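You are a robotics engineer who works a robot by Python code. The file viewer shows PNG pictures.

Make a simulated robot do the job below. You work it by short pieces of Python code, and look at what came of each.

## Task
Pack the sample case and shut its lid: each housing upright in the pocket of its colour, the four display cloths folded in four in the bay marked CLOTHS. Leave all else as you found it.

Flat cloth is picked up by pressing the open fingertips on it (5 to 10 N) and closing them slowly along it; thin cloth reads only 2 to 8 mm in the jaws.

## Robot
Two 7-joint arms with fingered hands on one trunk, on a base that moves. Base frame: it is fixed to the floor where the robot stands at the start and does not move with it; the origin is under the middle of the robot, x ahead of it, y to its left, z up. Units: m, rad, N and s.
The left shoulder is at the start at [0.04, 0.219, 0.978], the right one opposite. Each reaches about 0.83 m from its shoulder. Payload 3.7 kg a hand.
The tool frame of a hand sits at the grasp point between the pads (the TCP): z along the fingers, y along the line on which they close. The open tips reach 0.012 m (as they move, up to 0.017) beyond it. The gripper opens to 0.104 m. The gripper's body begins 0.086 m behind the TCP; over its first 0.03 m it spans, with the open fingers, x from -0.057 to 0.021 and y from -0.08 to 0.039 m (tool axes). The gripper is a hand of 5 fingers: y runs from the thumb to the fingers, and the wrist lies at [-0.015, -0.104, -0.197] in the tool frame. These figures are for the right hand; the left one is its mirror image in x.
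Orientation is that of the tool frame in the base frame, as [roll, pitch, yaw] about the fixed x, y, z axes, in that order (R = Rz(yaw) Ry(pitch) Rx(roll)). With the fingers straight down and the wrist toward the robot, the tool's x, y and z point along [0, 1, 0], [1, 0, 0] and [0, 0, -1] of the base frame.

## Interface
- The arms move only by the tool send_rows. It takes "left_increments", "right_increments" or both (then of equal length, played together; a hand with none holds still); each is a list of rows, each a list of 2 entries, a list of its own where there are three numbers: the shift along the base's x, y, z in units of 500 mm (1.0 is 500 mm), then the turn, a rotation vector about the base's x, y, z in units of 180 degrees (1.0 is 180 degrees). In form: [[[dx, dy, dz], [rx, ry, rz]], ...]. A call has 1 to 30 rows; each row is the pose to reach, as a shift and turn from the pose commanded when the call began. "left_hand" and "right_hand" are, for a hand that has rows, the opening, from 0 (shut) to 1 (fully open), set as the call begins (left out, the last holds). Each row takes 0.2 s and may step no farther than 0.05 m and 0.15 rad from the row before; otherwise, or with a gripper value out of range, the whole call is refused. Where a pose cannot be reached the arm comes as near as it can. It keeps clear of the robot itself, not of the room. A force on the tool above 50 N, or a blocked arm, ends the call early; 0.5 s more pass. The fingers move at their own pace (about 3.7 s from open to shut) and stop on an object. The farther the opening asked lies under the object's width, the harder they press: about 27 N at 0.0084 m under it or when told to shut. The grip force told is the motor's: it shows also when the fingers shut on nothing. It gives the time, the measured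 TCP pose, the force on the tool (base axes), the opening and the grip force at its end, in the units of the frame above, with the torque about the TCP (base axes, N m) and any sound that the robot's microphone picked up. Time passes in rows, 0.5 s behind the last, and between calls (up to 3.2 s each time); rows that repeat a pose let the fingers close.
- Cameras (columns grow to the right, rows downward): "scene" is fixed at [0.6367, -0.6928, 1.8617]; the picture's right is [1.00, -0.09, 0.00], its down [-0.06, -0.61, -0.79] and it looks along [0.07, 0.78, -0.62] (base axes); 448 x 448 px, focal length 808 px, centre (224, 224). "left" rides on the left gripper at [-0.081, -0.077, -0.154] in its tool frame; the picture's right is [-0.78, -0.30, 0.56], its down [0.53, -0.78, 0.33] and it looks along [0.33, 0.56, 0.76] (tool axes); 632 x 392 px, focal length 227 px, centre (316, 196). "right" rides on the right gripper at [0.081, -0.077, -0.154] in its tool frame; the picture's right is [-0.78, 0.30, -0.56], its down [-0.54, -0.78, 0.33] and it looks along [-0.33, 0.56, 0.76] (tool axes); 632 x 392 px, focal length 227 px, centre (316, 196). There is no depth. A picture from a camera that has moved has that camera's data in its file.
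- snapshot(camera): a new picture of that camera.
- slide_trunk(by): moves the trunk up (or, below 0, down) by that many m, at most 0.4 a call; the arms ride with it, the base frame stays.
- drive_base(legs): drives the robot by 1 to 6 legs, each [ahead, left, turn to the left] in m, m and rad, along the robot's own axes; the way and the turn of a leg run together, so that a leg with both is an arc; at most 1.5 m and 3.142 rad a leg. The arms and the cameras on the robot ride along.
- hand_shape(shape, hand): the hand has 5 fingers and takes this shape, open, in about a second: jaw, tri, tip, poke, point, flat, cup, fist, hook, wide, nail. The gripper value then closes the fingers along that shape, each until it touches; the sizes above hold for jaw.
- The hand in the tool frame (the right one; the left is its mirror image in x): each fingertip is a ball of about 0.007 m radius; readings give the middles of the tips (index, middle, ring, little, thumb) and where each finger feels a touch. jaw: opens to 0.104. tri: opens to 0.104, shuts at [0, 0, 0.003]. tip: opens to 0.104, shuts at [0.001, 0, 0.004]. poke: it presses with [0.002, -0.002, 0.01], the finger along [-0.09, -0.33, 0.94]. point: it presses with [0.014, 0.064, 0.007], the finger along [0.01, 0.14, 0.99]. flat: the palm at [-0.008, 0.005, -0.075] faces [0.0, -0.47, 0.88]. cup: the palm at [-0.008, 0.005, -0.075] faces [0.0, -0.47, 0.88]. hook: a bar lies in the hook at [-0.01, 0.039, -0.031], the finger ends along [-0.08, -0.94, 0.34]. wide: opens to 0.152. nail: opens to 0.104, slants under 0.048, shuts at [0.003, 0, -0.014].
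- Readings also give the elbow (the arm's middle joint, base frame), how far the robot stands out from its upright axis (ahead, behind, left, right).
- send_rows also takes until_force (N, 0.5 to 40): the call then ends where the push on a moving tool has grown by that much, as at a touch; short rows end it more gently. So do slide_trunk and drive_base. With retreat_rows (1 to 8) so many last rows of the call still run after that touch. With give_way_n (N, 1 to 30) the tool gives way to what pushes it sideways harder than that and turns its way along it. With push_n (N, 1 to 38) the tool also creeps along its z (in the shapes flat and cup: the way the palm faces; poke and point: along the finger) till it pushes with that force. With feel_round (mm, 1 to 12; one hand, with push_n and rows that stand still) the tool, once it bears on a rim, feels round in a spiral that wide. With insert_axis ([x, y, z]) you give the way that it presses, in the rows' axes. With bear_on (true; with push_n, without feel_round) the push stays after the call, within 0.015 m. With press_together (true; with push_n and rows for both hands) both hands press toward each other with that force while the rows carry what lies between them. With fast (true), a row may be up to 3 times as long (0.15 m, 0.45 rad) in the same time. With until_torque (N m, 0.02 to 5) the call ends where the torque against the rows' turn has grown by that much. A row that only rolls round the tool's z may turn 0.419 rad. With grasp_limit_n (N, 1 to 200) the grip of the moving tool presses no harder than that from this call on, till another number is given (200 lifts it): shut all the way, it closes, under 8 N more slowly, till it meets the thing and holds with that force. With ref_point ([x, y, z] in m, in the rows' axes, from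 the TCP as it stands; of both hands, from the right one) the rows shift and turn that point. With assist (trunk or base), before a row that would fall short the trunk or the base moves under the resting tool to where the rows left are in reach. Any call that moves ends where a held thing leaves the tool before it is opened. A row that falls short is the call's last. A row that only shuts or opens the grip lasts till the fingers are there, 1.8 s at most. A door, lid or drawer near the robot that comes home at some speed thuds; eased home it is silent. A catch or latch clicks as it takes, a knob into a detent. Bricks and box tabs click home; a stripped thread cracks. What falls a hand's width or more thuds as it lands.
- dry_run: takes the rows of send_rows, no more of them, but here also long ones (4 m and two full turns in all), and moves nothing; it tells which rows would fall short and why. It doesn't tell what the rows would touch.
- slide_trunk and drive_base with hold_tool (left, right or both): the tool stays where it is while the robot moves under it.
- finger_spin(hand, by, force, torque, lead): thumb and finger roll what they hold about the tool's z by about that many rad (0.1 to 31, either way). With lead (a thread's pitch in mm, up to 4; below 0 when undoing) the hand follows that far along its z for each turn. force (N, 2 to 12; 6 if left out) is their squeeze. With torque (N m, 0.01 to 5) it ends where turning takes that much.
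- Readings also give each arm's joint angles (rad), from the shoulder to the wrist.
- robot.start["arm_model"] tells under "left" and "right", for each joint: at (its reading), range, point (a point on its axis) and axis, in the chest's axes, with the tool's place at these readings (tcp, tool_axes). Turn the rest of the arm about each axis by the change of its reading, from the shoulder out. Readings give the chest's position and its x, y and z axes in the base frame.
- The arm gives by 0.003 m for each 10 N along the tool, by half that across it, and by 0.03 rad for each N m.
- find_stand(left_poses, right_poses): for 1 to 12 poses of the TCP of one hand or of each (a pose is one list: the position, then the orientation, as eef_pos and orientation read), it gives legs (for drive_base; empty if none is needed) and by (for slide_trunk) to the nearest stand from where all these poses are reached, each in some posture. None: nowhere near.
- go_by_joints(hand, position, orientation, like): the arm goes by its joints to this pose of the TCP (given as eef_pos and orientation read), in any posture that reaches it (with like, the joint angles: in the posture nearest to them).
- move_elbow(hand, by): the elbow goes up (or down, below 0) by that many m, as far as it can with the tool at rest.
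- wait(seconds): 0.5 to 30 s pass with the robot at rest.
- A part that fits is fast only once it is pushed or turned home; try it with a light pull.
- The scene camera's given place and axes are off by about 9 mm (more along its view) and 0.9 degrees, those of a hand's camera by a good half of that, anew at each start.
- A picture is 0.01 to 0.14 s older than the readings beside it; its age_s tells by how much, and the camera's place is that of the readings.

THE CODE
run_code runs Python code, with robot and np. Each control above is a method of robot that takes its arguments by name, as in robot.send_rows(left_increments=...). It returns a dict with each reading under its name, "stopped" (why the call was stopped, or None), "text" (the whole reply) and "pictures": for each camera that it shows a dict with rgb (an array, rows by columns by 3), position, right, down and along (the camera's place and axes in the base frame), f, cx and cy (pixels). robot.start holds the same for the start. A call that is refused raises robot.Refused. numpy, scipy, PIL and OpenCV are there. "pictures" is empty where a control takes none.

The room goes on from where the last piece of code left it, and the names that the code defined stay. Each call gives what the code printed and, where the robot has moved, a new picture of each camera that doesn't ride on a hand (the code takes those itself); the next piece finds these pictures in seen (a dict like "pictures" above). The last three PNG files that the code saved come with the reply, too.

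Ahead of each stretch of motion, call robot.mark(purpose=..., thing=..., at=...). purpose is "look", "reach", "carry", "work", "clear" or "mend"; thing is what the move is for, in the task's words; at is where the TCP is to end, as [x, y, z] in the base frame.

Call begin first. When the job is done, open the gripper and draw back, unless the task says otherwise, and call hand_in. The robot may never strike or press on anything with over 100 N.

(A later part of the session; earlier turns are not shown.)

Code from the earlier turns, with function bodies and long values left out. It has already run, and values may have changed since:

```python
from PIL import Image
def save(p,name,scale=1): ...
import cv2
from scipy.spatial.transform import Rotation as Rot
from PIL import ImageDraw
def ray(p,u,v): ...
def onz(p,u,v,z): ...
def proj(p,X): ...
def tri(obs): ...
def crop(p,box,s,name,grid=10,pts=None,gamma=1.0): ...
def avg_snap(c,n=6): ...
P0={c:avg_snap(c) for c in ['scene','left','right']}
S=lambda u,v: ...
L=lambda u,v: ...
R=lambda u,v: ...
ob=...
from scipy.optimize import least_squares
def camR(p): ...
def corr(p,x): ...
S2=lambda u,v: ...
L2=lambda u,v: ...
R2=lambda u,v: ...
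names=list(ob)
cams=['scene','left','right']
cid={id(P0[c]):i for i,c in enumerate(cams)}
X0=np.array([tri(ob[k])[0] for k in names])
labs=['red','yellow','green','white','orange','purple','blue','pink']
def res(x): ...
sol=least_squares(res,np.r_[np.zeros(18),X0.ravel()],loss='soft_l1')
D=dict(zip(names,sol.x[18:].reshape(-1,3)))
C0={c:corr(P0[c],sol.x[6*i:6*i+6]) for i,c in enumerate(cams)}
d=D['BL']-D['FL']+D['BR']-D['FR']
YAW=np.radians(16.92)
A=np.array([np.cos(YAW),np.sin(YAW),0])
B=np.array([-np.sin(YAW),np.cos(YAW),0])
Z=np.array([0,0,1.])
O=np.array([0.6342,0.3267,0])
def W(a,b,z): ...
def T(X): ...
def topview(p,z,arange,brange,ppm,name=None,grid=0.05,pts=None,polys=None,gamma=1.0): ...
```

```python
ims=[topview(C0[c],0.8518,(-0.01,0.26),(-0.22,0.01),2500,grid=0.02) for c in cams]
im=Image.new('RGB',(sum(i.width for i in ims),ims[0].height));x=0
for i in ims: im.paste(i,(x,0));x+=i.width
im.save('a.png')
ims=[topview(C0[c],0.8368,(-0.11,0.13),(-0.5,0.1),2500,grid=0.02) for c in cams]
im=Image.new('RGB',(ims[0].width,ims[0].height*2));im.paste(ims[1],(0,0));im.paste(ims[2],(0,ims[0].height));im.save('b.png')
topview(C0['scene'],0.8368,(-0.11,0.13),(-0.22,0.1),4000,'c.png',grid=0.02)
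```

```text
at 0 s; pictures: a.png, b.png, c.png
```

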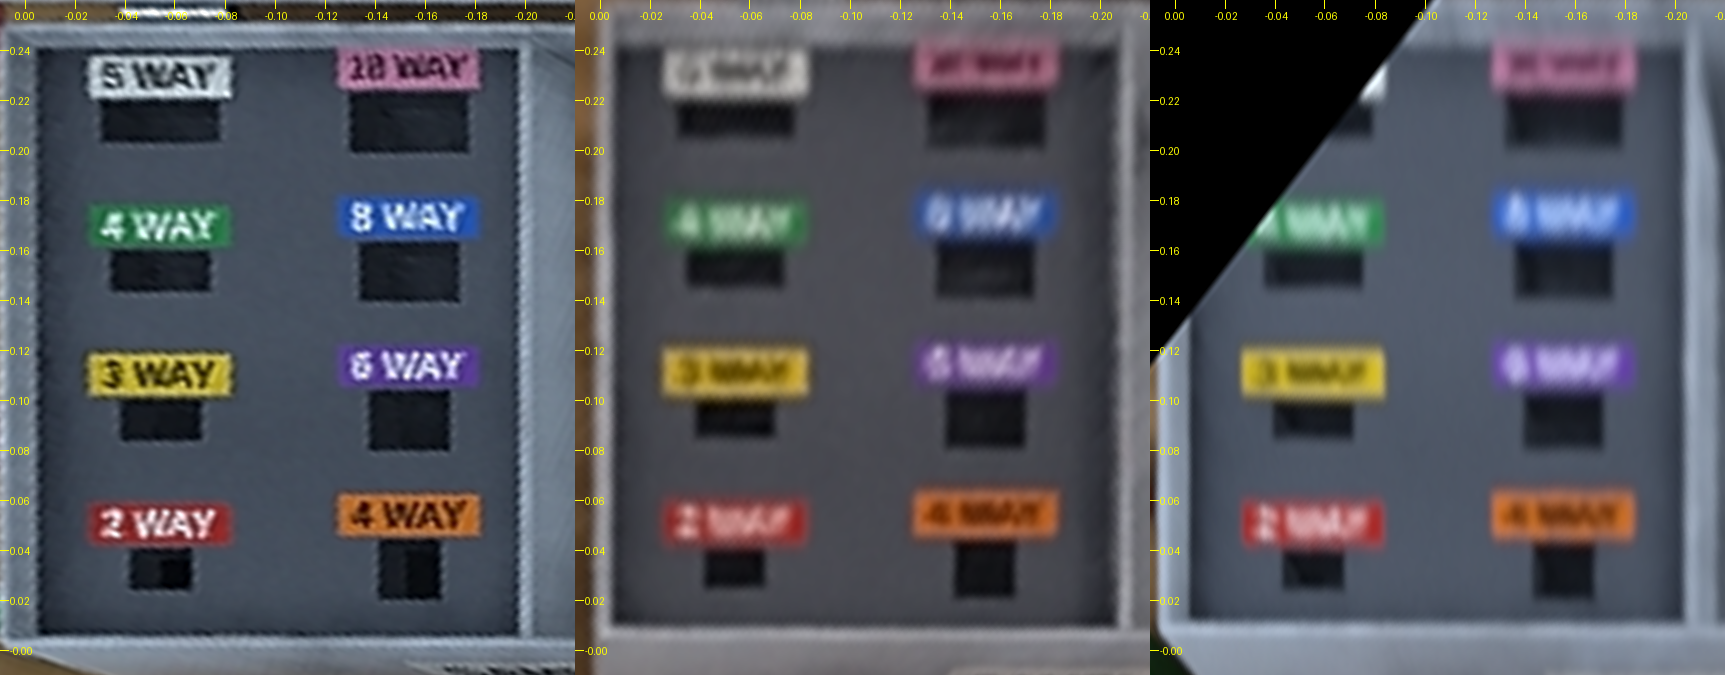

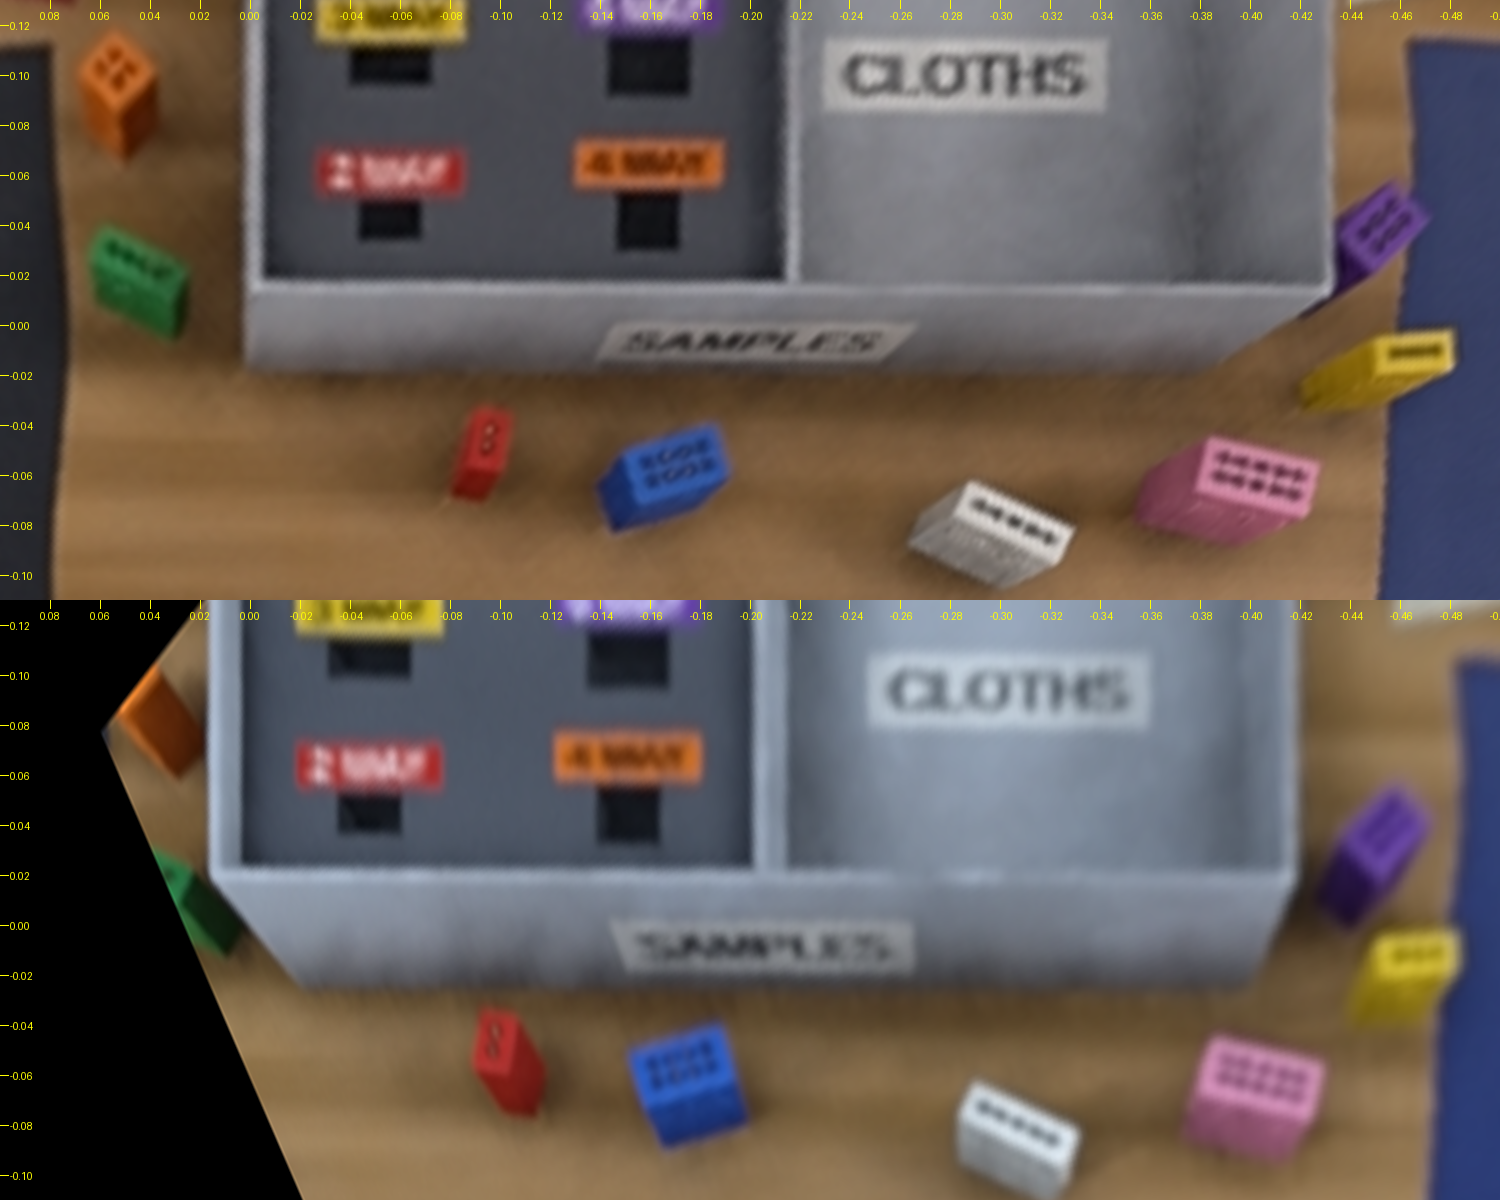

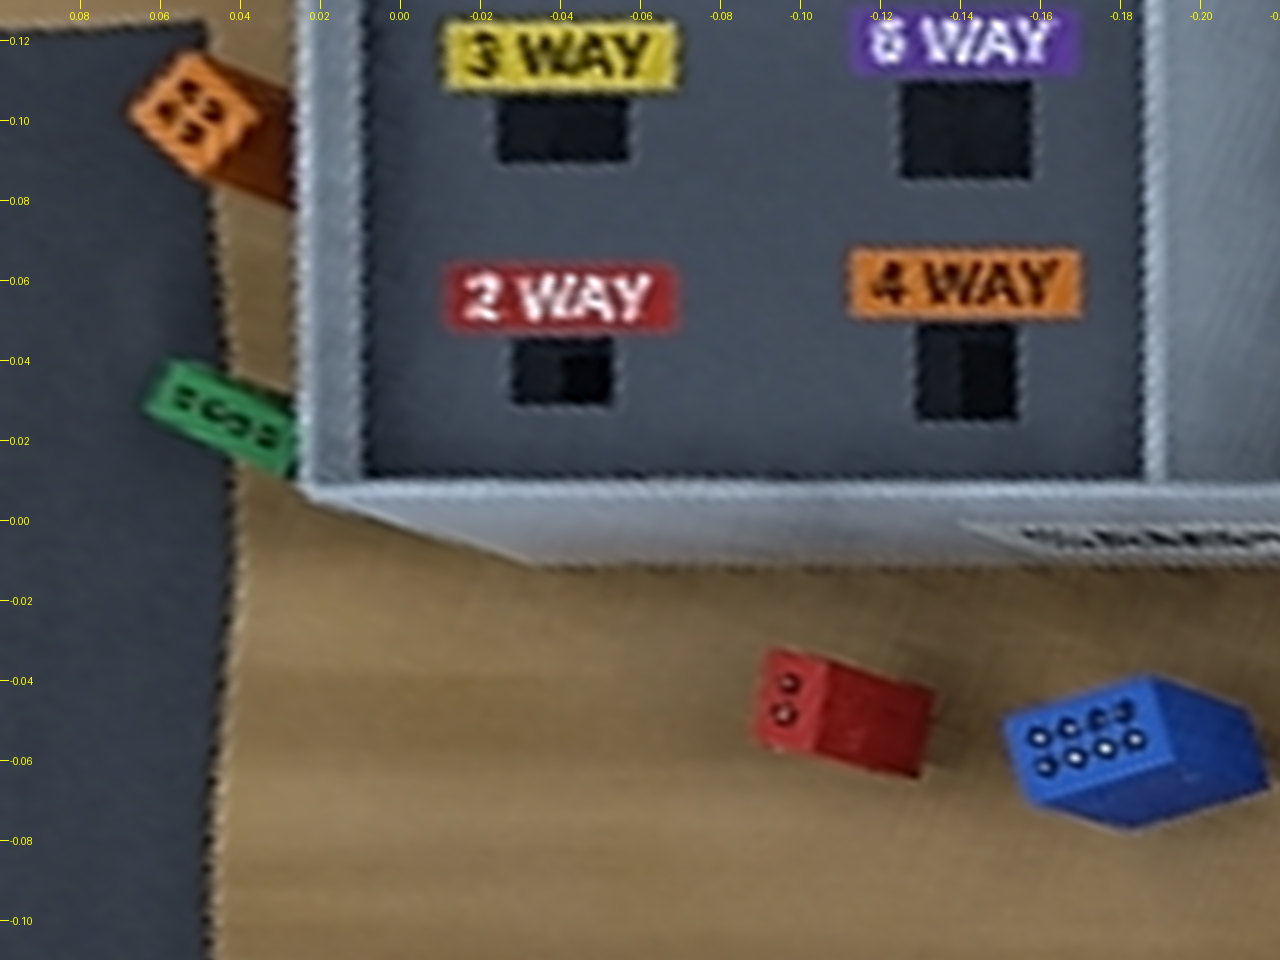

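```python
X,e=tri([(C0['left'],1178/2,292/2),(C0['right'],528/2,516/2)]);print(T(X),e)
print(T(onz(C0['left'],806/2,628/2,0.03)))
print('robot',T([0,0,0]))
# base rim
X,e=tri([(C0['left'],1140/2,722/2),(C0['right'],52/2,722/2)]);print(X,e)
for z in (0.15,0.2,0.25,0.3):
    print(z,[onz(C0['left'],u/2,v/2,z).round(3) for u,v in [(1088,690),(1100,640),(1140,605),(1210,590)]],[onz(C0['right'],u/2,v/2,z).round(3) for u,v in [(130,655),(215,643),(270,660),(305,700),(318,760)]])
im1=topview(C0['left'],0.02,(-0.9,0.6),(-1.0,0.6),500,grid=0.1);im2=topview(C0['right'],0.02,(-0.9,0.6),(-1.0,0.6),500,grid=0.1)
im=Image.new('RGB',(1600,750));im.paste(im1,(0,0));im.paste(im2,(800,0));im.save('a.png')
crop(P0['left'],(230,0,480,200),5,'b.png',grid=20)
crop(P0['scene'],(270,130,448,448),4,'c.png',grid=20)
```

```text
[-0.12067694 -0.74990137  0.01775661] [array([-0.2, -0.2]), array([-0.1,  0.2])]
[-0.12004687  0.33845438  0.03      ]
robot [-0.7018283  -0.12798269  0.        ]
[0.12585627 0.15428519 0.13076119] [array([1.3, 1.5]), array([ 1.3, -1.6])]
0.15 [array([0.188, 0.19 , 0.15 ]), array([0.245, 0.127, 0.15 ]), array([0.273, 0.046, 0.15 ]), array([ 0.264, -0.044,  0.15 ])] [array([0.223, 0.127, 0.15 ]), array([0.27 , 0.035, 0.15 ]), array([ 0.27 , -0.055,  0.15 ]), array([ 0.231, -0.143,  0.15 ]), array([ 0.157, -0.216,  0.15 ])]
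0.2 [array([0.196, 0.193, 0.2  ]), array([0.251, 0.133, 0.2  ]), array([0.278, 0.055, 0.2  ]), array([ 0.269, -0.03 ,  0.2  ])] [array([0.231, 0.12 , 0.2  ]), array([0.275, 0.032, 0.2  ]), array([ 0.275, -0.054,  0.2  ]), array([ 0.238, -0.139,  0.2  ]), array([ 0.167, -0.208,  0.2  ])]
0.25 [array([0.204, 0.196, 0.25 ]), array([0.257, 0.139, 0.25 ]), array([0.282, 0.065, 0.25 ]), array([ 0.274, -0.017,  0.25 ])] [array([0.238, 0.113, 0.25 ]), array([0.28 , 0.029, 0.25 ]), array([ 0.281, -0.054,  0.25 ]), array([ 0.245, -0.134,  0.25 ]), array([ 0.177, -0.2  ,  0.25 ])]
0.3 [array([0.213, 0.199, 0.3  ]), array([0.263, 0.145, 0.3  ]), array([0.287, 0.074, 0.3  ]), array([ 0.279, -0.004,  0.3  ])] [array([0.245, 0.106, 0.3  ]), array([0.286, 0.026, 0.3  ]), array([ 0.286, -0.053,  0.3  ]), array([ 0.252, -0.129,  0.3  ]), array([ 0.188, -0.192,  0.3  ])]
at 0 s; pictures: a.png, b.png, c.png
```

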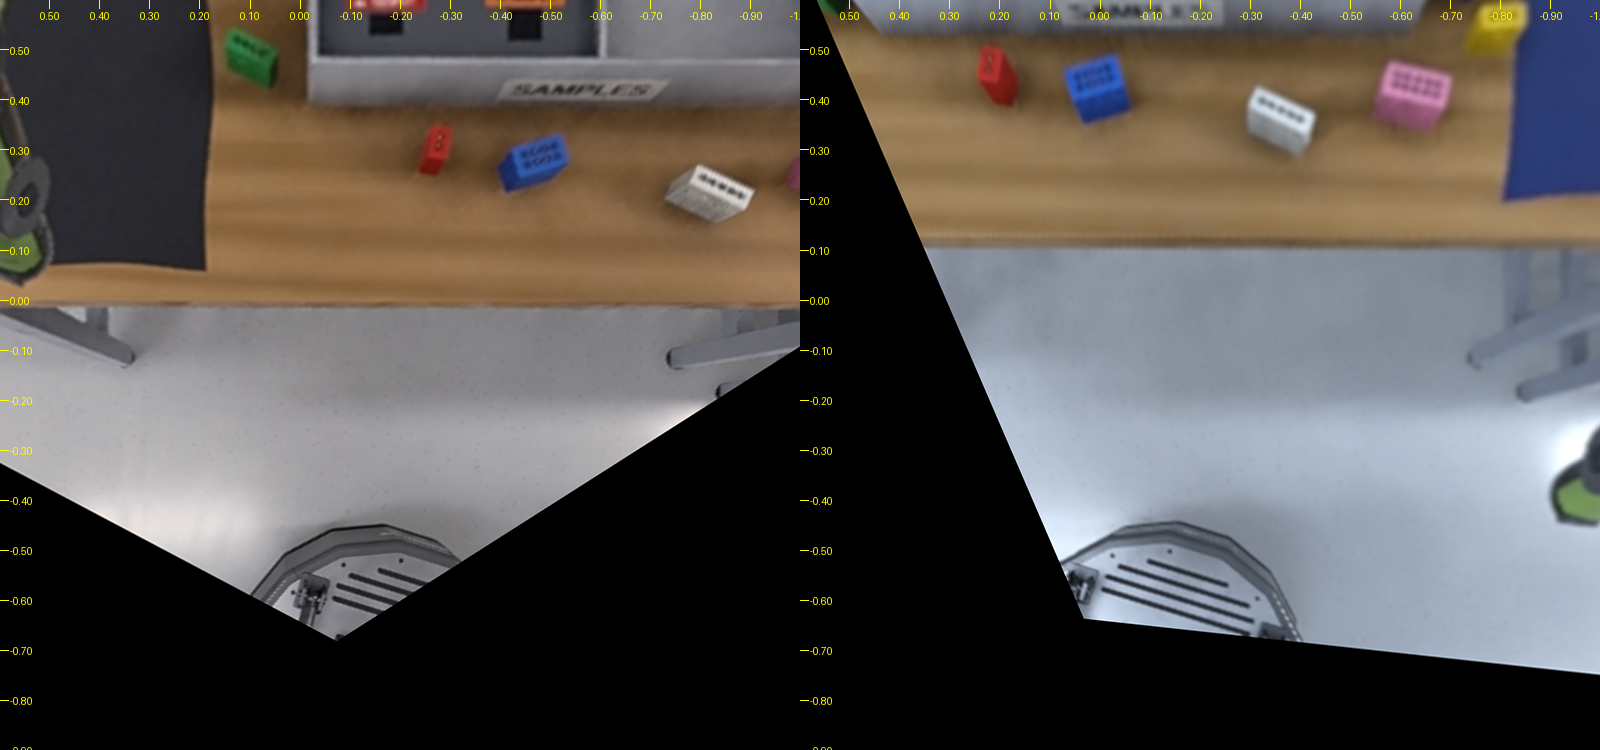

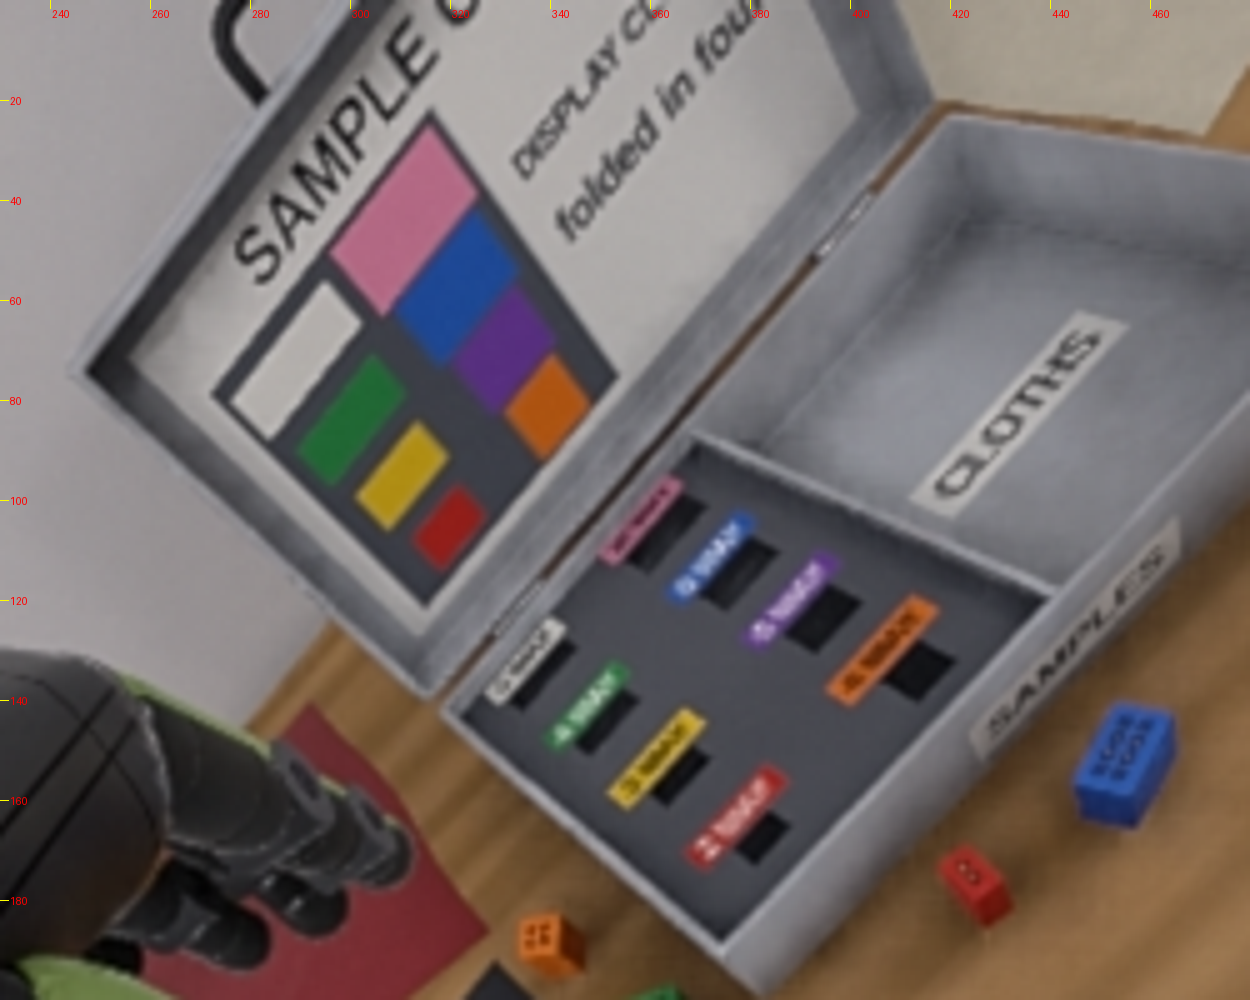

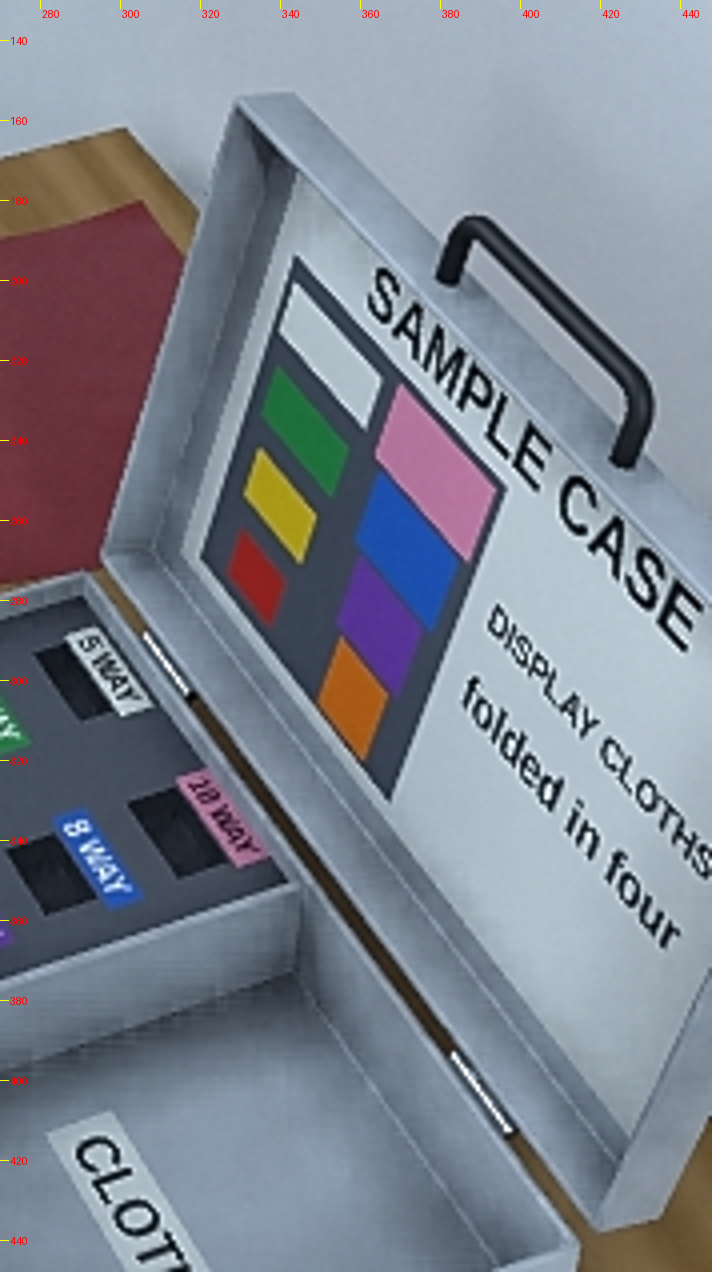

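```python
def pose(r,h): return np.array(r[h+'_eef_pos']),Rot.from_euler('xyz',r[h+'_orientation']).as_matrix()
def planeview(p,o,ex,ey,xr,yr,ppm,name=None,grid=0.02,pts=None,gamma=1.0):
    w=int((xr[1]-xr[0])*ppm);h=int((yr[1]-yr[0])*ppm)
    xx=xr[0]+(np.arange(w)+.5)/ppm;yy=yr[0]+(np.arange(h)+.5)/ppm
    X=o+xx[None,:,None]*ex+yy[:,None,None]*ey
    uv=proj(p,X)-0.5
    img=cv2.remap(p['rgb'],uv[...,0].astype(np.float32),uv[...,1].astype(np.float32),cv2.INTER_CUBIC)
    if gamma!=1: img=(255*(img/255.)**gamma).astype(np.uint8)
    im=Image.fromarray(img);d=ImageDraw.Draw(im)
    for x in np.arange(np.ceil(xr[0]/grid),xr[1]/grid)*grid:
        u=(x-xr[0])*ppm;d.line([(u,0),(u,8)],fill=(255,0,0));d.text((u-10,10),'%.2f'%x,fill=(255,0,0))
    for y in np.arange(np.ceil(yr[0]/grid),yr[1]/grid)*grid:
        v=(y-yr[0])*ppm;d.line([(0,v),(8,v)],fill=(255,0,0));d.text((10,v-5),'%.2f'%y,fill=(255,0,0))
    for q in (pts if pts is not None else []):
        u,v=(q[0]-xr[0])*ppm,(q[1]-yr[0])*ppm;d.line([(u-5,v),(u+5,v)],fill=(255,0,0));d.line([(u,v-5),(u,v+5)],fill=(255,0,0))
    if name: im.save(name)
    return im
pL,RL=pose(robot.start,'left');pR,RR=pose(robot.start,'right')
planeview(C0['scene'],pL-0.0065*RL[:,0],RL[:,1],RL[:,2],(-0.1,0.1),(-0.2,0.03),4000,'a.png',pts=[(0.0574,0.0026),(-0.059,0.0017),(0,0)],gamma=0.7)
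ft=lambda r,h:pose(r,h)[0]+np.array(r[h+'_fingertips'])@pose(r,h)[1].T
crop(C0['left'],(220,110,400,340),4,'b.png',grid=20,pts=proj(C0['left'],ft(robot.start,'left')),gamma=0.6)
crop(C0['right'],(250,130,430,340),4,'c.png',grid=20,pts=proj(C0['right'],ft(robot.start,'right')),gamma=0.6)
```

```text
at 0 s; pictures: a.png, b.png, c.png
```

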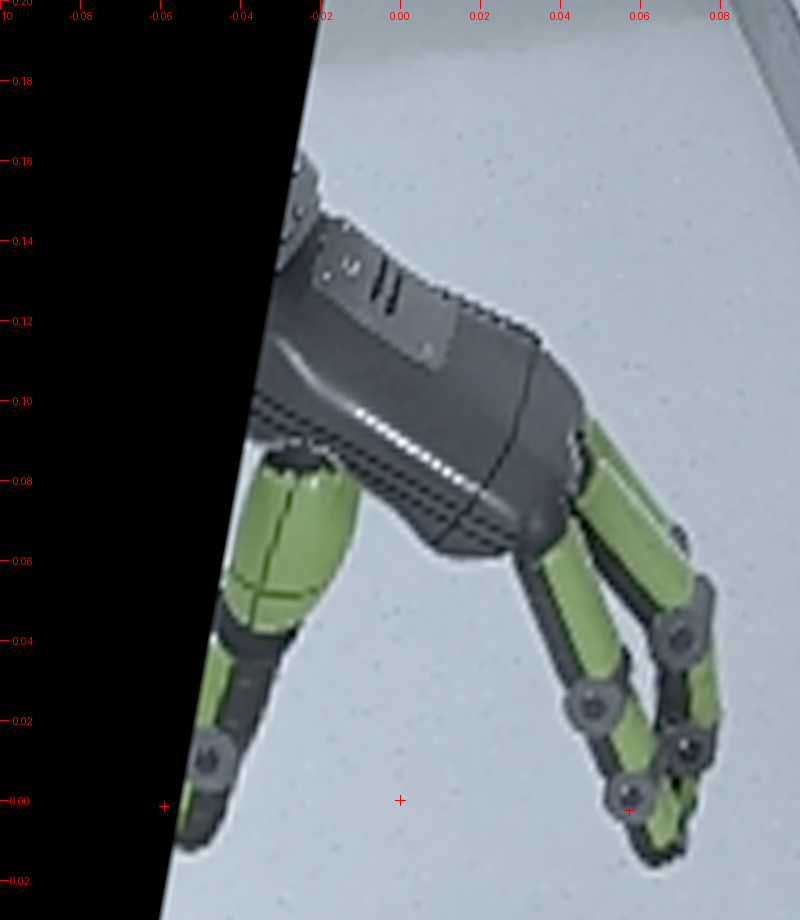

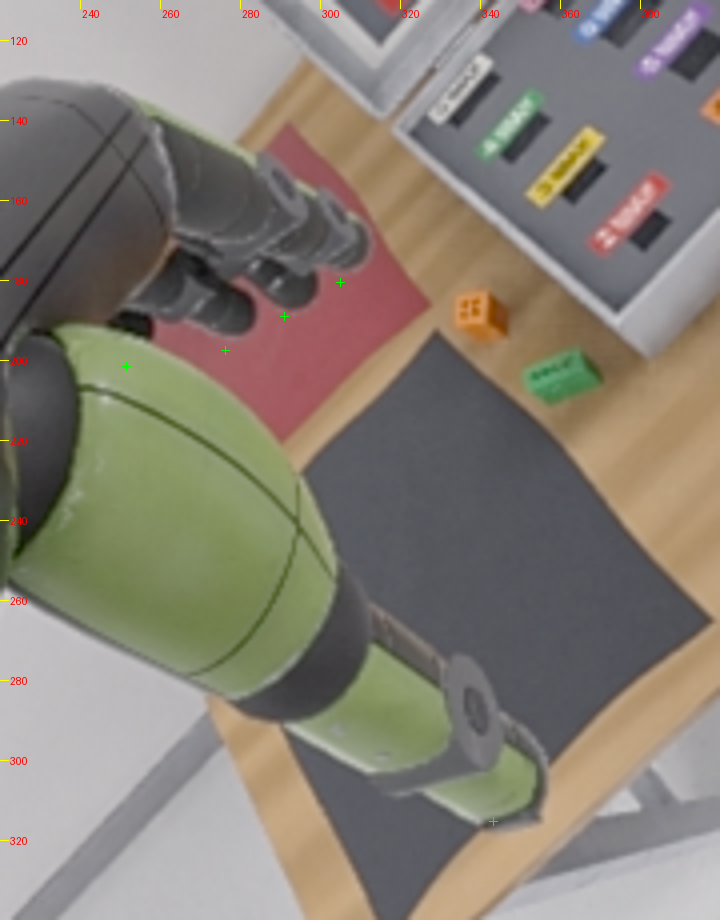

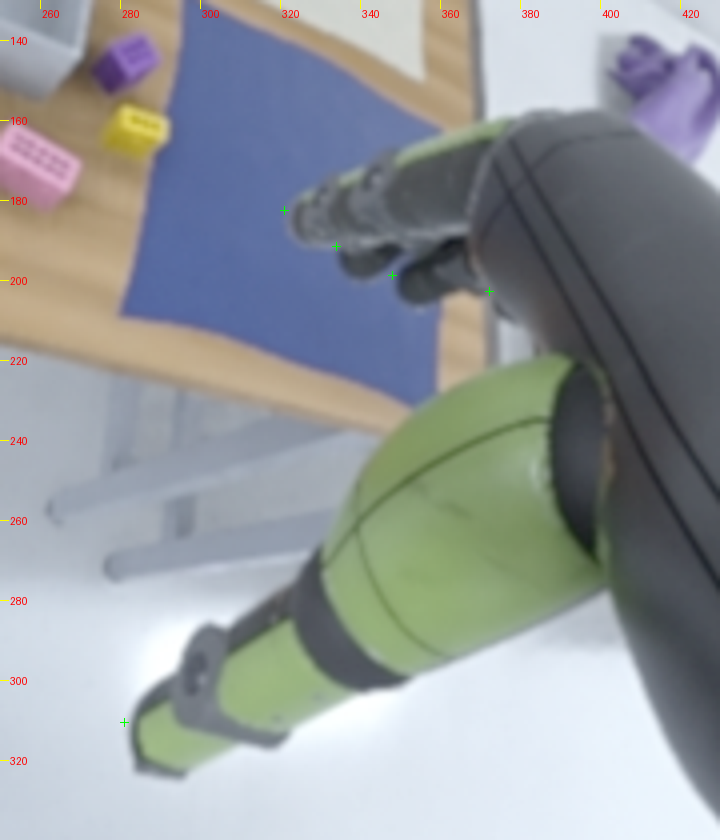

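```python
tipobs={'left':[(0,220+343/4,110+243/4),(1,220+293/4,110+284/4),(2,220+230/4,110+309/4),(4,220+512/4,110+790/4)],
        'right':[(0,250+316/4,130+218/4),(1,250+364/4,130+255/4),(2,250+423/4,130+280/4),(4,250+168/4,130+738/4)]}
FT={h:ft(robot.start,h) for h in ('left','right')}
for h in FT:
    print(h,[(proj(P0[h],FT[h][i])-[u,v]).round(1) for i,u,v in tipobs[h]])
print(proj(P0['scene'],FT['left']),proj(P0['scene'],FT['right']))
crop(P0['scene'],(0,60,110,200),7,'a.png',pts=proj(P0['scene'],FT['left']),gamma=0.6)
crop(P0['left'],(220,110,400,340),4,'b.png',grid=20,pts=proj(P0['left'],FT['left']),gamma=0.6)
crop(P0['right'],(250,130,430,340),4,'c.png',grid=20,pts=proj(P0['right'],FT['right']),gamma=0.6)
```

```text
left [array([-0.6, 13.2]), array([-1.6, 11.3]), array([-0.5, 13.4]), array([-5. ,  7.8])]
right [array([-2.1, -2.3]), array([-1.1, -2.4]), array([-1.5, -1. ]), array([-4.9,  0.6])]
[[ 82.37532477 172.83484082]
 [ 84.12999018 166.62435809]
 [ 84.60609306 158.81762923]
 [ 81.99944372 143.39316987]
 [  4.91212176 173.72261796]] [[ 79.337439   425.04751002]
 [ 79.1769631  437.8254921 ]
 [ 78.02372139 448.41432802]
 [ 73.54611184 450.11848454]
 [-29.38654831 435.657393  ]]
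at 0 s; pictures: a.png, b.png, c.png
```

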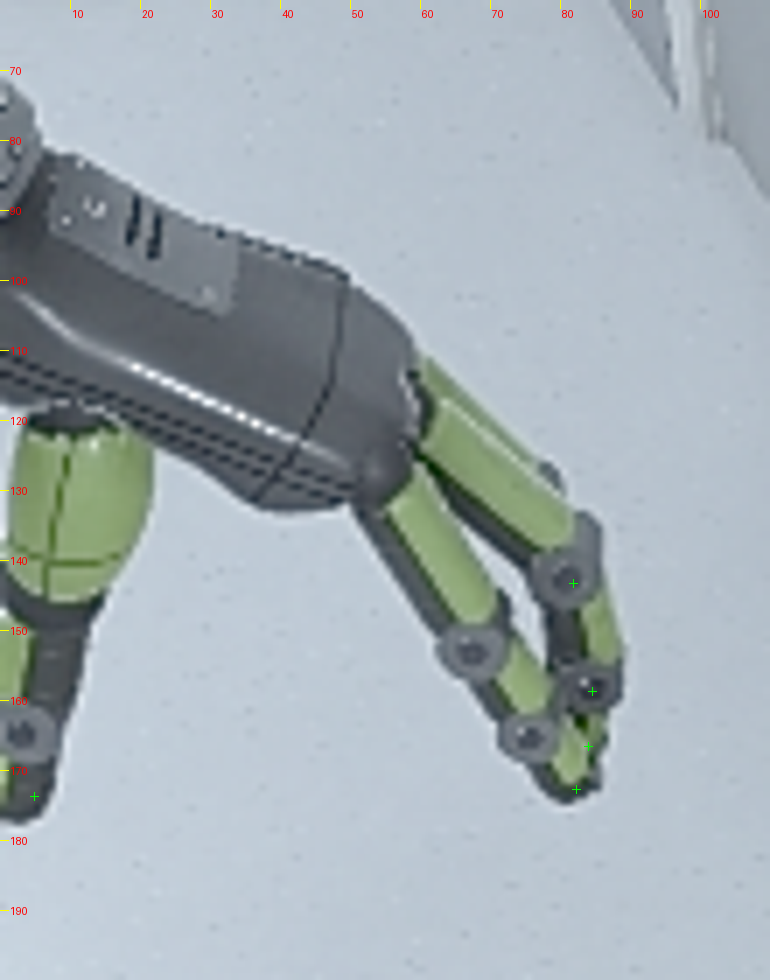

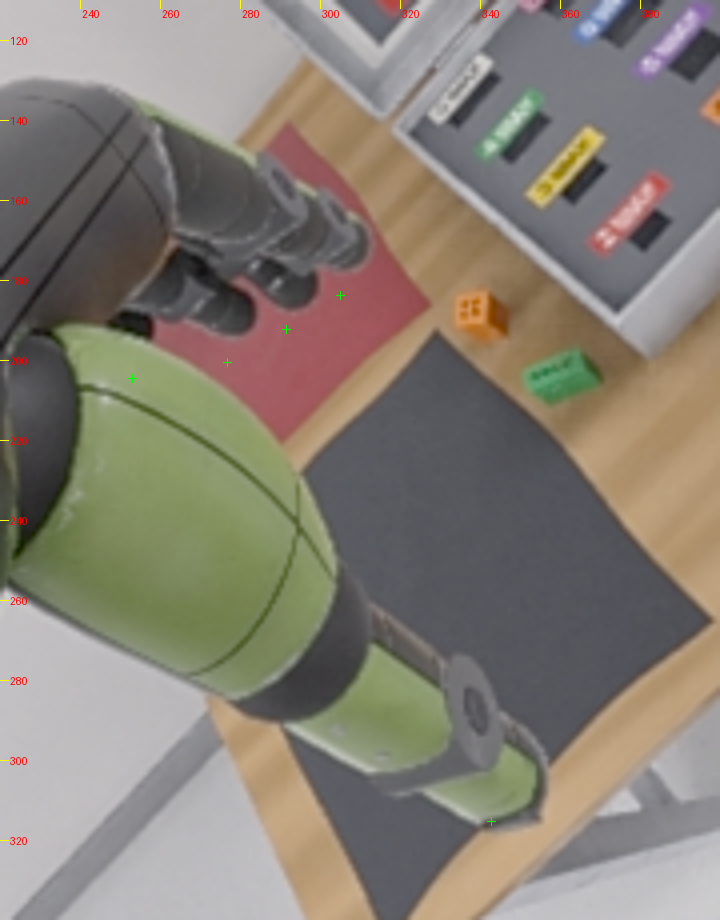

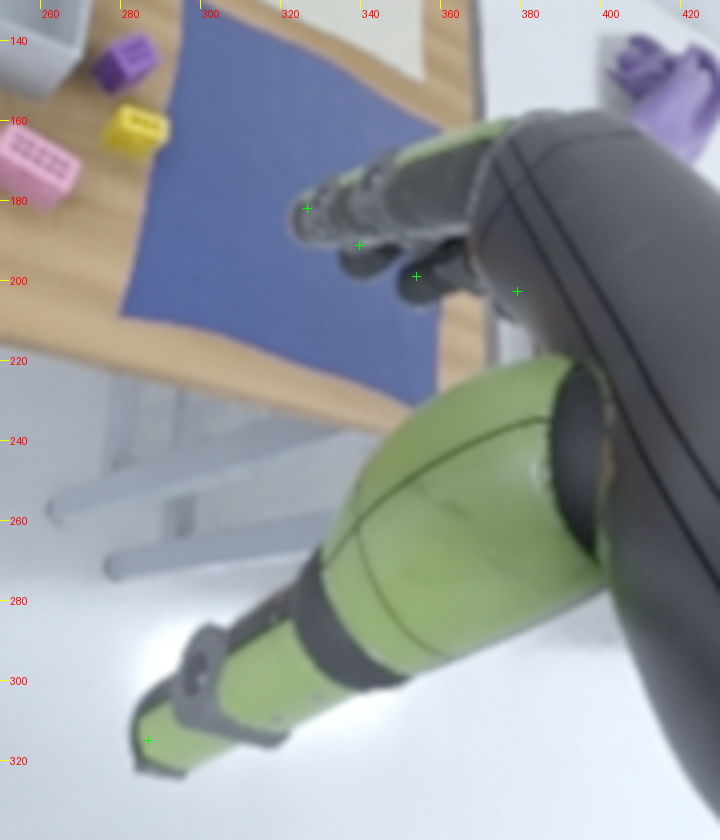

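```python
AM=robot.start['arm_model']
def fk(h,q,full=False):
    m=AM[h];Rm=np.eye(3);t=np.zeros(3);pts=[];axs=[]
    for i in range(7):
        p=np.array(m['point'][i]);ax=np.array(m['axis'][i]);ax=ax/np.linalg.norm(ax)
        pts.append(Rm@p+t);axs.append(Rm@ax)
        Ri=Rot.from_rotvec(ax*(q[i]-m['at'][i])).as_matrix()
        t=Rm@(p-Ri@p)+t;Rm=Rm@Ri
    pos=Rm@np.array(m['tcp'])+t;Rt=Rm@np.array(m['tool_axes']).T
    return (pos,Rt,np.array(pts),np.array(axs)) if full else (pos,Rt)
def ik(h,pos,Rt,q0=None,it=150,marg=0.05):
    m=AM[h];lo,hi=np.array(m['range']).T;lo=lo+marg;hi=hi-marg
    q=np.array(m['at'] if q0 is None else q0,float)
    for k in range(it):
        p,Rc,pts,axs=fk(h,q,True)
        e=np.r_[pos-p,0.3*Rot.from_matrix(Rt@Rc.T).as_rotvec()]
        if np.linalg.norm(e)<2e-4: break
        J=np.vstack([np.cross(axs,p-pts).T,0.3*axs.T])
        n=np.linalg.norm(e)
        if n>0.05: e=e*0.05/n
        free=np.ones(7,bool)
        for _ in range(3):
            Jf=J*free;dq=Jf.T@np.linalg.solve(Jf@Jf.T+1e-4*np.eye(6),e)
            hit=((q+dq<lo)|(q+dq>hi))&free
            if not hit.any():break
            free&=~hit
        q=np.clip(q+dq,lo,hi)
    p,Rc=fk(h,q)
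    return q,np.linalg.norm(pos-p),np.linalg.norm(Rot.from_matrix(Rt@Rc.T).as_rotvec())
RD=np.array([[0,1,0],[1,0,0],[0,0,-1.]]).T
def Rz(d): return Rot.from_euler('z',d,degrees=True).as_matrix()
def Rloc(yaw,pitch=0,roll=0):
    # pitch>0: fingers lean forward (tool z toward +y side); roll about tool y
    return Rz(yaw)@RD@Rot.from_euler('x',-pitch,degrees=True).as_matrix()@Rot.from_euler('y',roll,degrees=True).as_matrix()
print(Rloc(0,20)[:,2])
for cz in (0.98,1.1,1.2):
  for pitch in (0,25):
    print('chest',cz,'pitch',pitch)
    for y in (-0.4,-0.2,0,0.15):
        s=''
        for x in np.arange(0.2,0.9,0.05):
            q,e,er=ik('right',np.array([x,y,0.81-cz]),Rloc(0,pitch))
            s+=' %.2f'%x if e<0.002 and er<0.02 else '  -- '
        print('  y',y,s)
```

```text
[ 0.34202014  0.         -0.93969262]
chest 0.98 pitch 0
  y -0.4   --   --  0.30 0.35 0.40 0.45 0.50 0.55 0.60 0.65  --   --   --   -- 
  y -0.2   --   --   --   --  0.40 0.45 0.50 0.55 0.60 0.65 0.70 0.75  --   -- 
  y 0   --   --  0.30 0.35 0.40 0.45 0.50 0.55 0.60 0.65 0.70  --   --   -- 
  y 0.15   --   --  0.30 0.35 0.40 0.45 0.50 0.55 0.60  --   --   --   --   -- 
chest 0.98 pitch 25
  y -0.4   --   --   --   --  0.40 0.45 0.50 0.55 0.60 0.65 0.70 0.75  --   -- 
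  y -0.2   --   --   --   --   --   --  0.50 0.55 0.60 0.65 0.70 0.75 0.80  -- 
  y 0   --   --   --  0.35 0.40 0.45 0.50 0.55 0.60 0.65 0.70 0.75  --   -- 
  y 0.15   --   --   --   --  0.40 0.45 0.50 0.55 0.60 0.65  --   --   --   -- 
chest 1.1 pitch 0
  y -0.4   --  0.25 0.30 0.35 0.40 0.45 0.50 0.55 0.60 0.65  --   --   --   -- 
  y -0.2   --   --   --   --  0.40 0.45 0.50 0.55 0.60 0.65 0.70  --   --   -- 
  y 0   --  0.25 0.30 0.35 0.40 0.45 0.50 0.55 0.60 0.65 0.70  --   --   -- 
  y 0.15   --  0.25 0.30 0.35 0.40 0.45 0.50 0.55 0.60  --   --   --   --   -- 
chest 1.1 pitch 25
  y -0.4   --   --  0.30  --   --   --  0.50 0.55 0.60 0.65 0.70 0.75  --   -- 
  y -0.2   --   --   --   --   --   --   --   --   --   --   --  0.75 0.80  -- 
  y 0   --   --  0.30 0.35 0.40 0.45 0.50 0.55 0.60 0.65 0.70 0.75  --   -- 
  y 0.15   --   --   --   --  0.40 0.45 0.50 0.55 0.60 0.65  --   --   --   -- 
chest 1.2 pitch 0
  y -0.4  0.20 0.25 0.30 0.35 0.40 0.45 0.50 0.55 0.60  --   --   --   --   -- 
  y -0.2   --   --   --   --   --  0.45 0.50 0.55 0.60 0.65 0.70  --   --   -- 
  y 0  0.20 0.25 0.30 0.35 0.40 0.45 0.50 0.55 0.60 0.65  --   --   --   -- 
  y 0.15  0.20 0.25 0.30 0.35 0.40 0.45 0.50 0.55  --   --   --   --   --   -- 
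chest 1.2 pitch 25
  y -0.4   --   --   --   --   --  0.45 0.50 0.55 0.60 0.65 0.70  --   --   -- 
  y -0.2   --   --   --   --   --   --   --   --   --   --   --   --   --   -- 
  y 0   --   --   --  0.35 0.40  --   --   --  0.60 0.65 0.70  --   --   -- 
  y 0.15   --   --   --   --   --  0.45 0.50 0.55 0.60  --   --   --   --   --
at 0 s; pictures: none, as the robot has not moved
```

```python
HS={'green':(0.0256,0.0444,-23),'orange':(0.102,0.0526,-45),'red':(-0.0455,-0.0975,-12),'blue':(-0.055,-0.172,16.5),
    'white':(-0.0784,-0.306,-23.5),'pink':(-0.061,-0.403,-13),'yellow':(-0.012,-0.464,4),'purple':(0.040,-0.455,47)}
PK={'red':(0.0325,-0.0545),'yellow':(0.0922,-0.0545),'green':(0.152,-0.0545),'white':(0.2117,-0.0545),
    'orange':(0.0325,-0.154),'purple':(0.0922,-0.154),'blue':(0.152,-0.154),'pink':(0.2117,-0.154)}
rng=np.random.default_rng(0)
def ikc(h,pos,Rt,q0=None,n=8):
    # continuous IK from the start posture along a straight path
    q=np.array(AM[h]['at'] if q0 is None else q0);p0,R0=fk(h,q)
    rv=Rot.from_matrix(Rt@R0.T).as_rotvec()
    for s in np.linspace(0,1,n+1)[1:]:
        q,e,er=ik(h,p0+(pos-p0)*s,Rot.from_rotvec(rv*s).as_matrix()@R0,q,it=40)
    return q,e,er
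def reach_ok(h,a,b,z,yaw,st,pitch=0):
    q,e,er=ikc(h,np.array([a-st[0],b-st[1],z-st[2]]),Rloc(yaw,pitch))
    return e<0.002 and er<0.02,q
import time
t=time.time()
for st in [(-0.44,-0.15,1.05),(-0.44,-0.15,1.15),(-0.44,-0.2,1.1),(-0.47,-0.15,1.05)]:
    print(st)
    for h in ('left','right'):
        s=''
        for k,(a,b,y) in HS.items():
            o1=reach_ok(h,a,b,0.833,y,st)[0] and reach_ok(h,a,b,0.92,y,st)[0]
            o2=reach_ok(h,*PK[k],0.87,0 if k!='red' else (-90 if h=='left' else 90),st)[0]
            s+=' %s:%d%d'%(k,o1,o2)
        print('  ',h,s)
print(time.time()-t)
```

```text
(-0.44, -0.15, 1.05)
   left  green:11 orange:11 red:11 blue:11 white:11 pink:01 yellow:01 purple:01
   right  green:01 orange:01 red:10 blue:11 white:01 pink:01 yellow:11 purple:01
(-0.44, -0.15, 1.15)
   left  green:11 orange:11 red:11 blue:11 white:11 pink:01 yellow:01 purple:01
   right  green:01 orange:01 red:10 blue:11 white:01 pink:01 yellow:11 purple:01
(-0.44, -0.2, 1.1)
   left  green:11 orange:11 red:11 blue:11 white:11 pink:11 yellow:01 purple:01
   right  green:01 orange:01 red:10 blue:11 white:10 pink:01 yellow:11 purple:01
(-0.47, -0.15, 1.05)
   left  green:11 orange:11 red:11 blue:11 white:11 pink:01 yellow:01 purple:01
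   right  green:01 orange:01 red:10 blue:11 white:10 pink:11 yellow:11 purple:01
1.7885994911193848
at 0 s; pictures: none, as the robot has not moved
```

```python
def ikall(h,pos,Rt,n=12):
    lo,hi=np.array(AM[h]['range']).T;out=[]
    for i in range(n):
        q0=np.array(AM[h]['at']) if i==0 else rng.uniform(lo,hi)
        q,e,er=ik(h,pos,Rt,q0,it=120)
        if e<0.002 and er<0.02: out.append(q)
    return out
st=(-0.45,-0.17,1.08)
for h,k in [('right','purple'),('right','pink'),('right','white'),('right','yellow'),('left','red'),('left','green')]:
    a,b,y=HS[k]
    for z in (0.833,0.92):
        qs=ikall(h,np.array([a-st[0],b-st[1],z-st[2]]),Rloc(y))
        print(h,k,z,len(qs))
        for q in qs[:4]: print('    ',q.round(2),fk(h,q,True)[2][3].round(2))
def RW(yaw,pitch=0,roll=0): return Rz(np.degrees(YAW))@Rloc(yaw,pitch,roll)
def P6(pos,Rm): return list(map(float,pos))+list(map(float,Rot.from_matrix(Rm).as_euler('xyz')))
Lp=[P6(W(*HS[k][:2],0.833),RW(HS[k][2])) for k in ('green','orange','red','blue','white')]+[P6(W(*PK[k],0.87),RW(0)) for k in ('green','orange','blue','white')]+[P6(W(*PK['red'],0.87),RW(-90))]
Rp=[P6(W(*HS[k][:2],0.833),RW(HS[k][2])) for k in ('pink','yellow','purple')]+[P6(W(*PK[k],0.87),RW(0)) for k in ('pink','yellow','purple')]
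r=robot.find_stand(left_poses=Lp,right_poses=Rp);print(r['text'])
```

```text
right purple 0.833 7
     [ 2.14 -0.11  2.51  1.75 -1.52 -1.09 -2.33] [ 0.31 -0.2   0.16]
     [ 2.13 -0.11  2.51  1.75 -1.51 -1.1  -2.33] [ 0.32 -0.2   0.16]
     [-1.05  2.08  0.7   1.75 -1.04  0.54  2.62] [ 0.19 -0.49  0.07]
     [ 0.56  0.78 -0.23  1.75 -1.92  1.5   2.72] [ 0.18 -0.44 -0.18]
right purple 0.92 7
     [-0.91  2.03  0.83  1.76 -1.06  0.79  2.71] [ 0.17 -0.5   0.08]
     [ 0.79  0.83 -0.27  1.76  1.32 -1.64 -0.31] [ 0.21 -0.45 -0.14]
     [ 2.36 -0.11  2.5   1.76  1.41  1.11  1.01] [ 0.27 -0.2   0.21]
     [ 1.03  1.08 -0.73  1.76  1.56 -1.33 -0.27] [ 0.18 -0.49 -0.07]
right pink 0.833 5
     [ 1.75  1.11 -2.    2.43 -2.38  1.38 -1.44] [ 0.2  -0.5   0.02]
     [-1.09  2.14  0.79  2.43  0.77 -1.24  1.84] [ 0.21 -0.48  0.07]
     [-1.09  2.14  0.8   2.43  0.77 -1.24  1.84] [ 0.21 -0.48  0.07]
     [ 0.61  0.96 -0.71  2.43  0.59 -1.77  1.22] [ 0.16 -0.47 -0.15]
right pink 0.92 4
     [ 1.97  1.13 -1.85  2.44 -2.05  1.48 -1.58] [ 0.18 -0.5   0.05]
     [ 2.47  0.97 -2.43  2.44  1.15 -1.19  1.7 ] [ 0.17 -0.47  0.14]
     [-0.39  2.52  0.33  2.44 -2.    0.81 -1.23] [ 0.16 -0.4   0.23]
     [ 2.35  1.03 -2.29  2.44 -2.01  1.28 -1.48] [ 0.17 -0.48  0.12]
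right white 0.833 6
     [ 1.81  0.58 -2.03  2.39 -2.18  1.62 -0.86] [ 0.31 -0.38  0.06]
     [ 1.97  0.49 -2.2   2.39  1.01 -1.47  2.38] [ 0.31 -0.36  0.1 ]
     [ 0.14 -0.35 -0.34  2.39 -0.76 -1.95  0.19] [ 0.1  -0.11 -0.29]
     [ 1.49  0.66 -1.71  2.39  0.84 -1.84  2.1 ] [ 0.3  -0.4  -0.02]
right white 0.92 7
     [ 2.03  0.63 -1.87  2.4  -1.88  1.64 -0.99] [ 0.28 -0.39  0.11]
     [ 1.9   0.65 -1.74  2.4  -1.92  1.75 -1.03] [ 0.29 -0.4   0.08]
     [-1.09  2.51  1.25  2.4   1.26 -1.62  2.16] [ 0.28 -0.39  0.12]
     [-1.08  2.51  1.24  2.4  -1.88  1.61 -0.99] [ 0.28 -0.39  0.12]
right yellow 0.833 7
     [ 1.71  1.33 -1.91  2.19 -2.21  0.98 -2.12] [ 0.13 -0.52  0.01]
     [-0.62  2.44  0.04  2.19 -2.62  0.41 -1.21] [ 0.2  -0.42  0.19]
     [ 2.22  1.21 -2.51  2.19  0.91 -0.81  1.18] [ 0.15 -0.51  0.06]
     [ 0.3   0.82 -0.13  2.19  0.73 -1.58  0.46] [ 0.12 -0.45 -0.2 ]
right yellow 0.92 10
     [ 1.88  1.34 -1.78  2.2  -1.94  1.16 -2.26] [ 0.13 -0.52  0.02]
     [ 2.5   1.22 -2.49  2.2  -1.89  0.96 -2.18] [ 0.12 -0.51  0.09]
     [ 0.86  1.21 -0.6   2.2  -2.05  1.47 -2.4 ] [ 0.14 -0.51 -0.07]
     [-0.33  2.43  0.05  2.2   1.29 -0.4   1.23] [ 0.14 -0.43  0.22]
left red 0.833 5
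     [ 1.88  0.56 -2.11  2.28  0.83 -1.14  1.75] [0.31 0.37 0.08]
     [ 2.25  0.25 -2.52  2.28 -2.37  0.78 -0.97] [0.29 0.29 0.18]
     [ 0.87  0.56 -1.02  2.28  0.55 -1.75  1.05] [ 0.26  0.37 -0.17]
     [ 0.56  0.31 -0.68  2.28  0.31 -1.92  0.68] [ 0.22  0.3  -0.25]
left red 0.92 4
     [ 2.13  0.6  -2.02  2.29  1.16 -1.13  1.6 ] [0.27 0.38 0.14]
     [ 1.81  0.68 -1.68  2.29 -2.05  1.39 -1.67] [0.29 0.4  0.06]
     [ 2.    0.64 -1.88  2.29  1.13 -1.24  1.55] [0.28 0.39 0.1 ]
     [ 1.19  0.56 -1.03  2.29  0.87 -1.85  1.17] [ 0.3   0.37 -0.09]
left green 0.833 7
     [ 1.88  1.04 -2.13  2.04  1.09 -0.73  0.83] [0.21 0.48 0.04]
     [ 0.67  0.87 -0.59  2.04  0.91 -1.37  0.38] [ 0.18  0.45 -0.16]
     [ 1.61  1.1  -1.8   2.04 -2.06  0.87 -2.4 ] [0.2  0.49 0.  ]
     [-0.81  2.49  0.31  2.04 -2.33  0.28 -1.68] [0.24 0.4  0.16]
left green 0.92 7
     [ 2.06  1.07 -2.04  2.05  1.37 -0.89  0.67] [0.19 0.49 0.07]
     [ 0.73  0.56 -0.23  2.05  0.85 -1.85  0.22] [ 0.23  0.38 -0.19]
     [ 1.6   1.11 -1.48  2.05  1.28 -1.12  0.61] [0.2  0.49 0.01]
     [-1.1   2.07  1.12  2.05 -1.77  0.9  -2.47] [0.19 0.49 0.07]
legs: [[0.3, 0.15, 0.0], [0.0, 0.0, 0.262]]
by: 0.2
at 0 s; pictures: scene
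```

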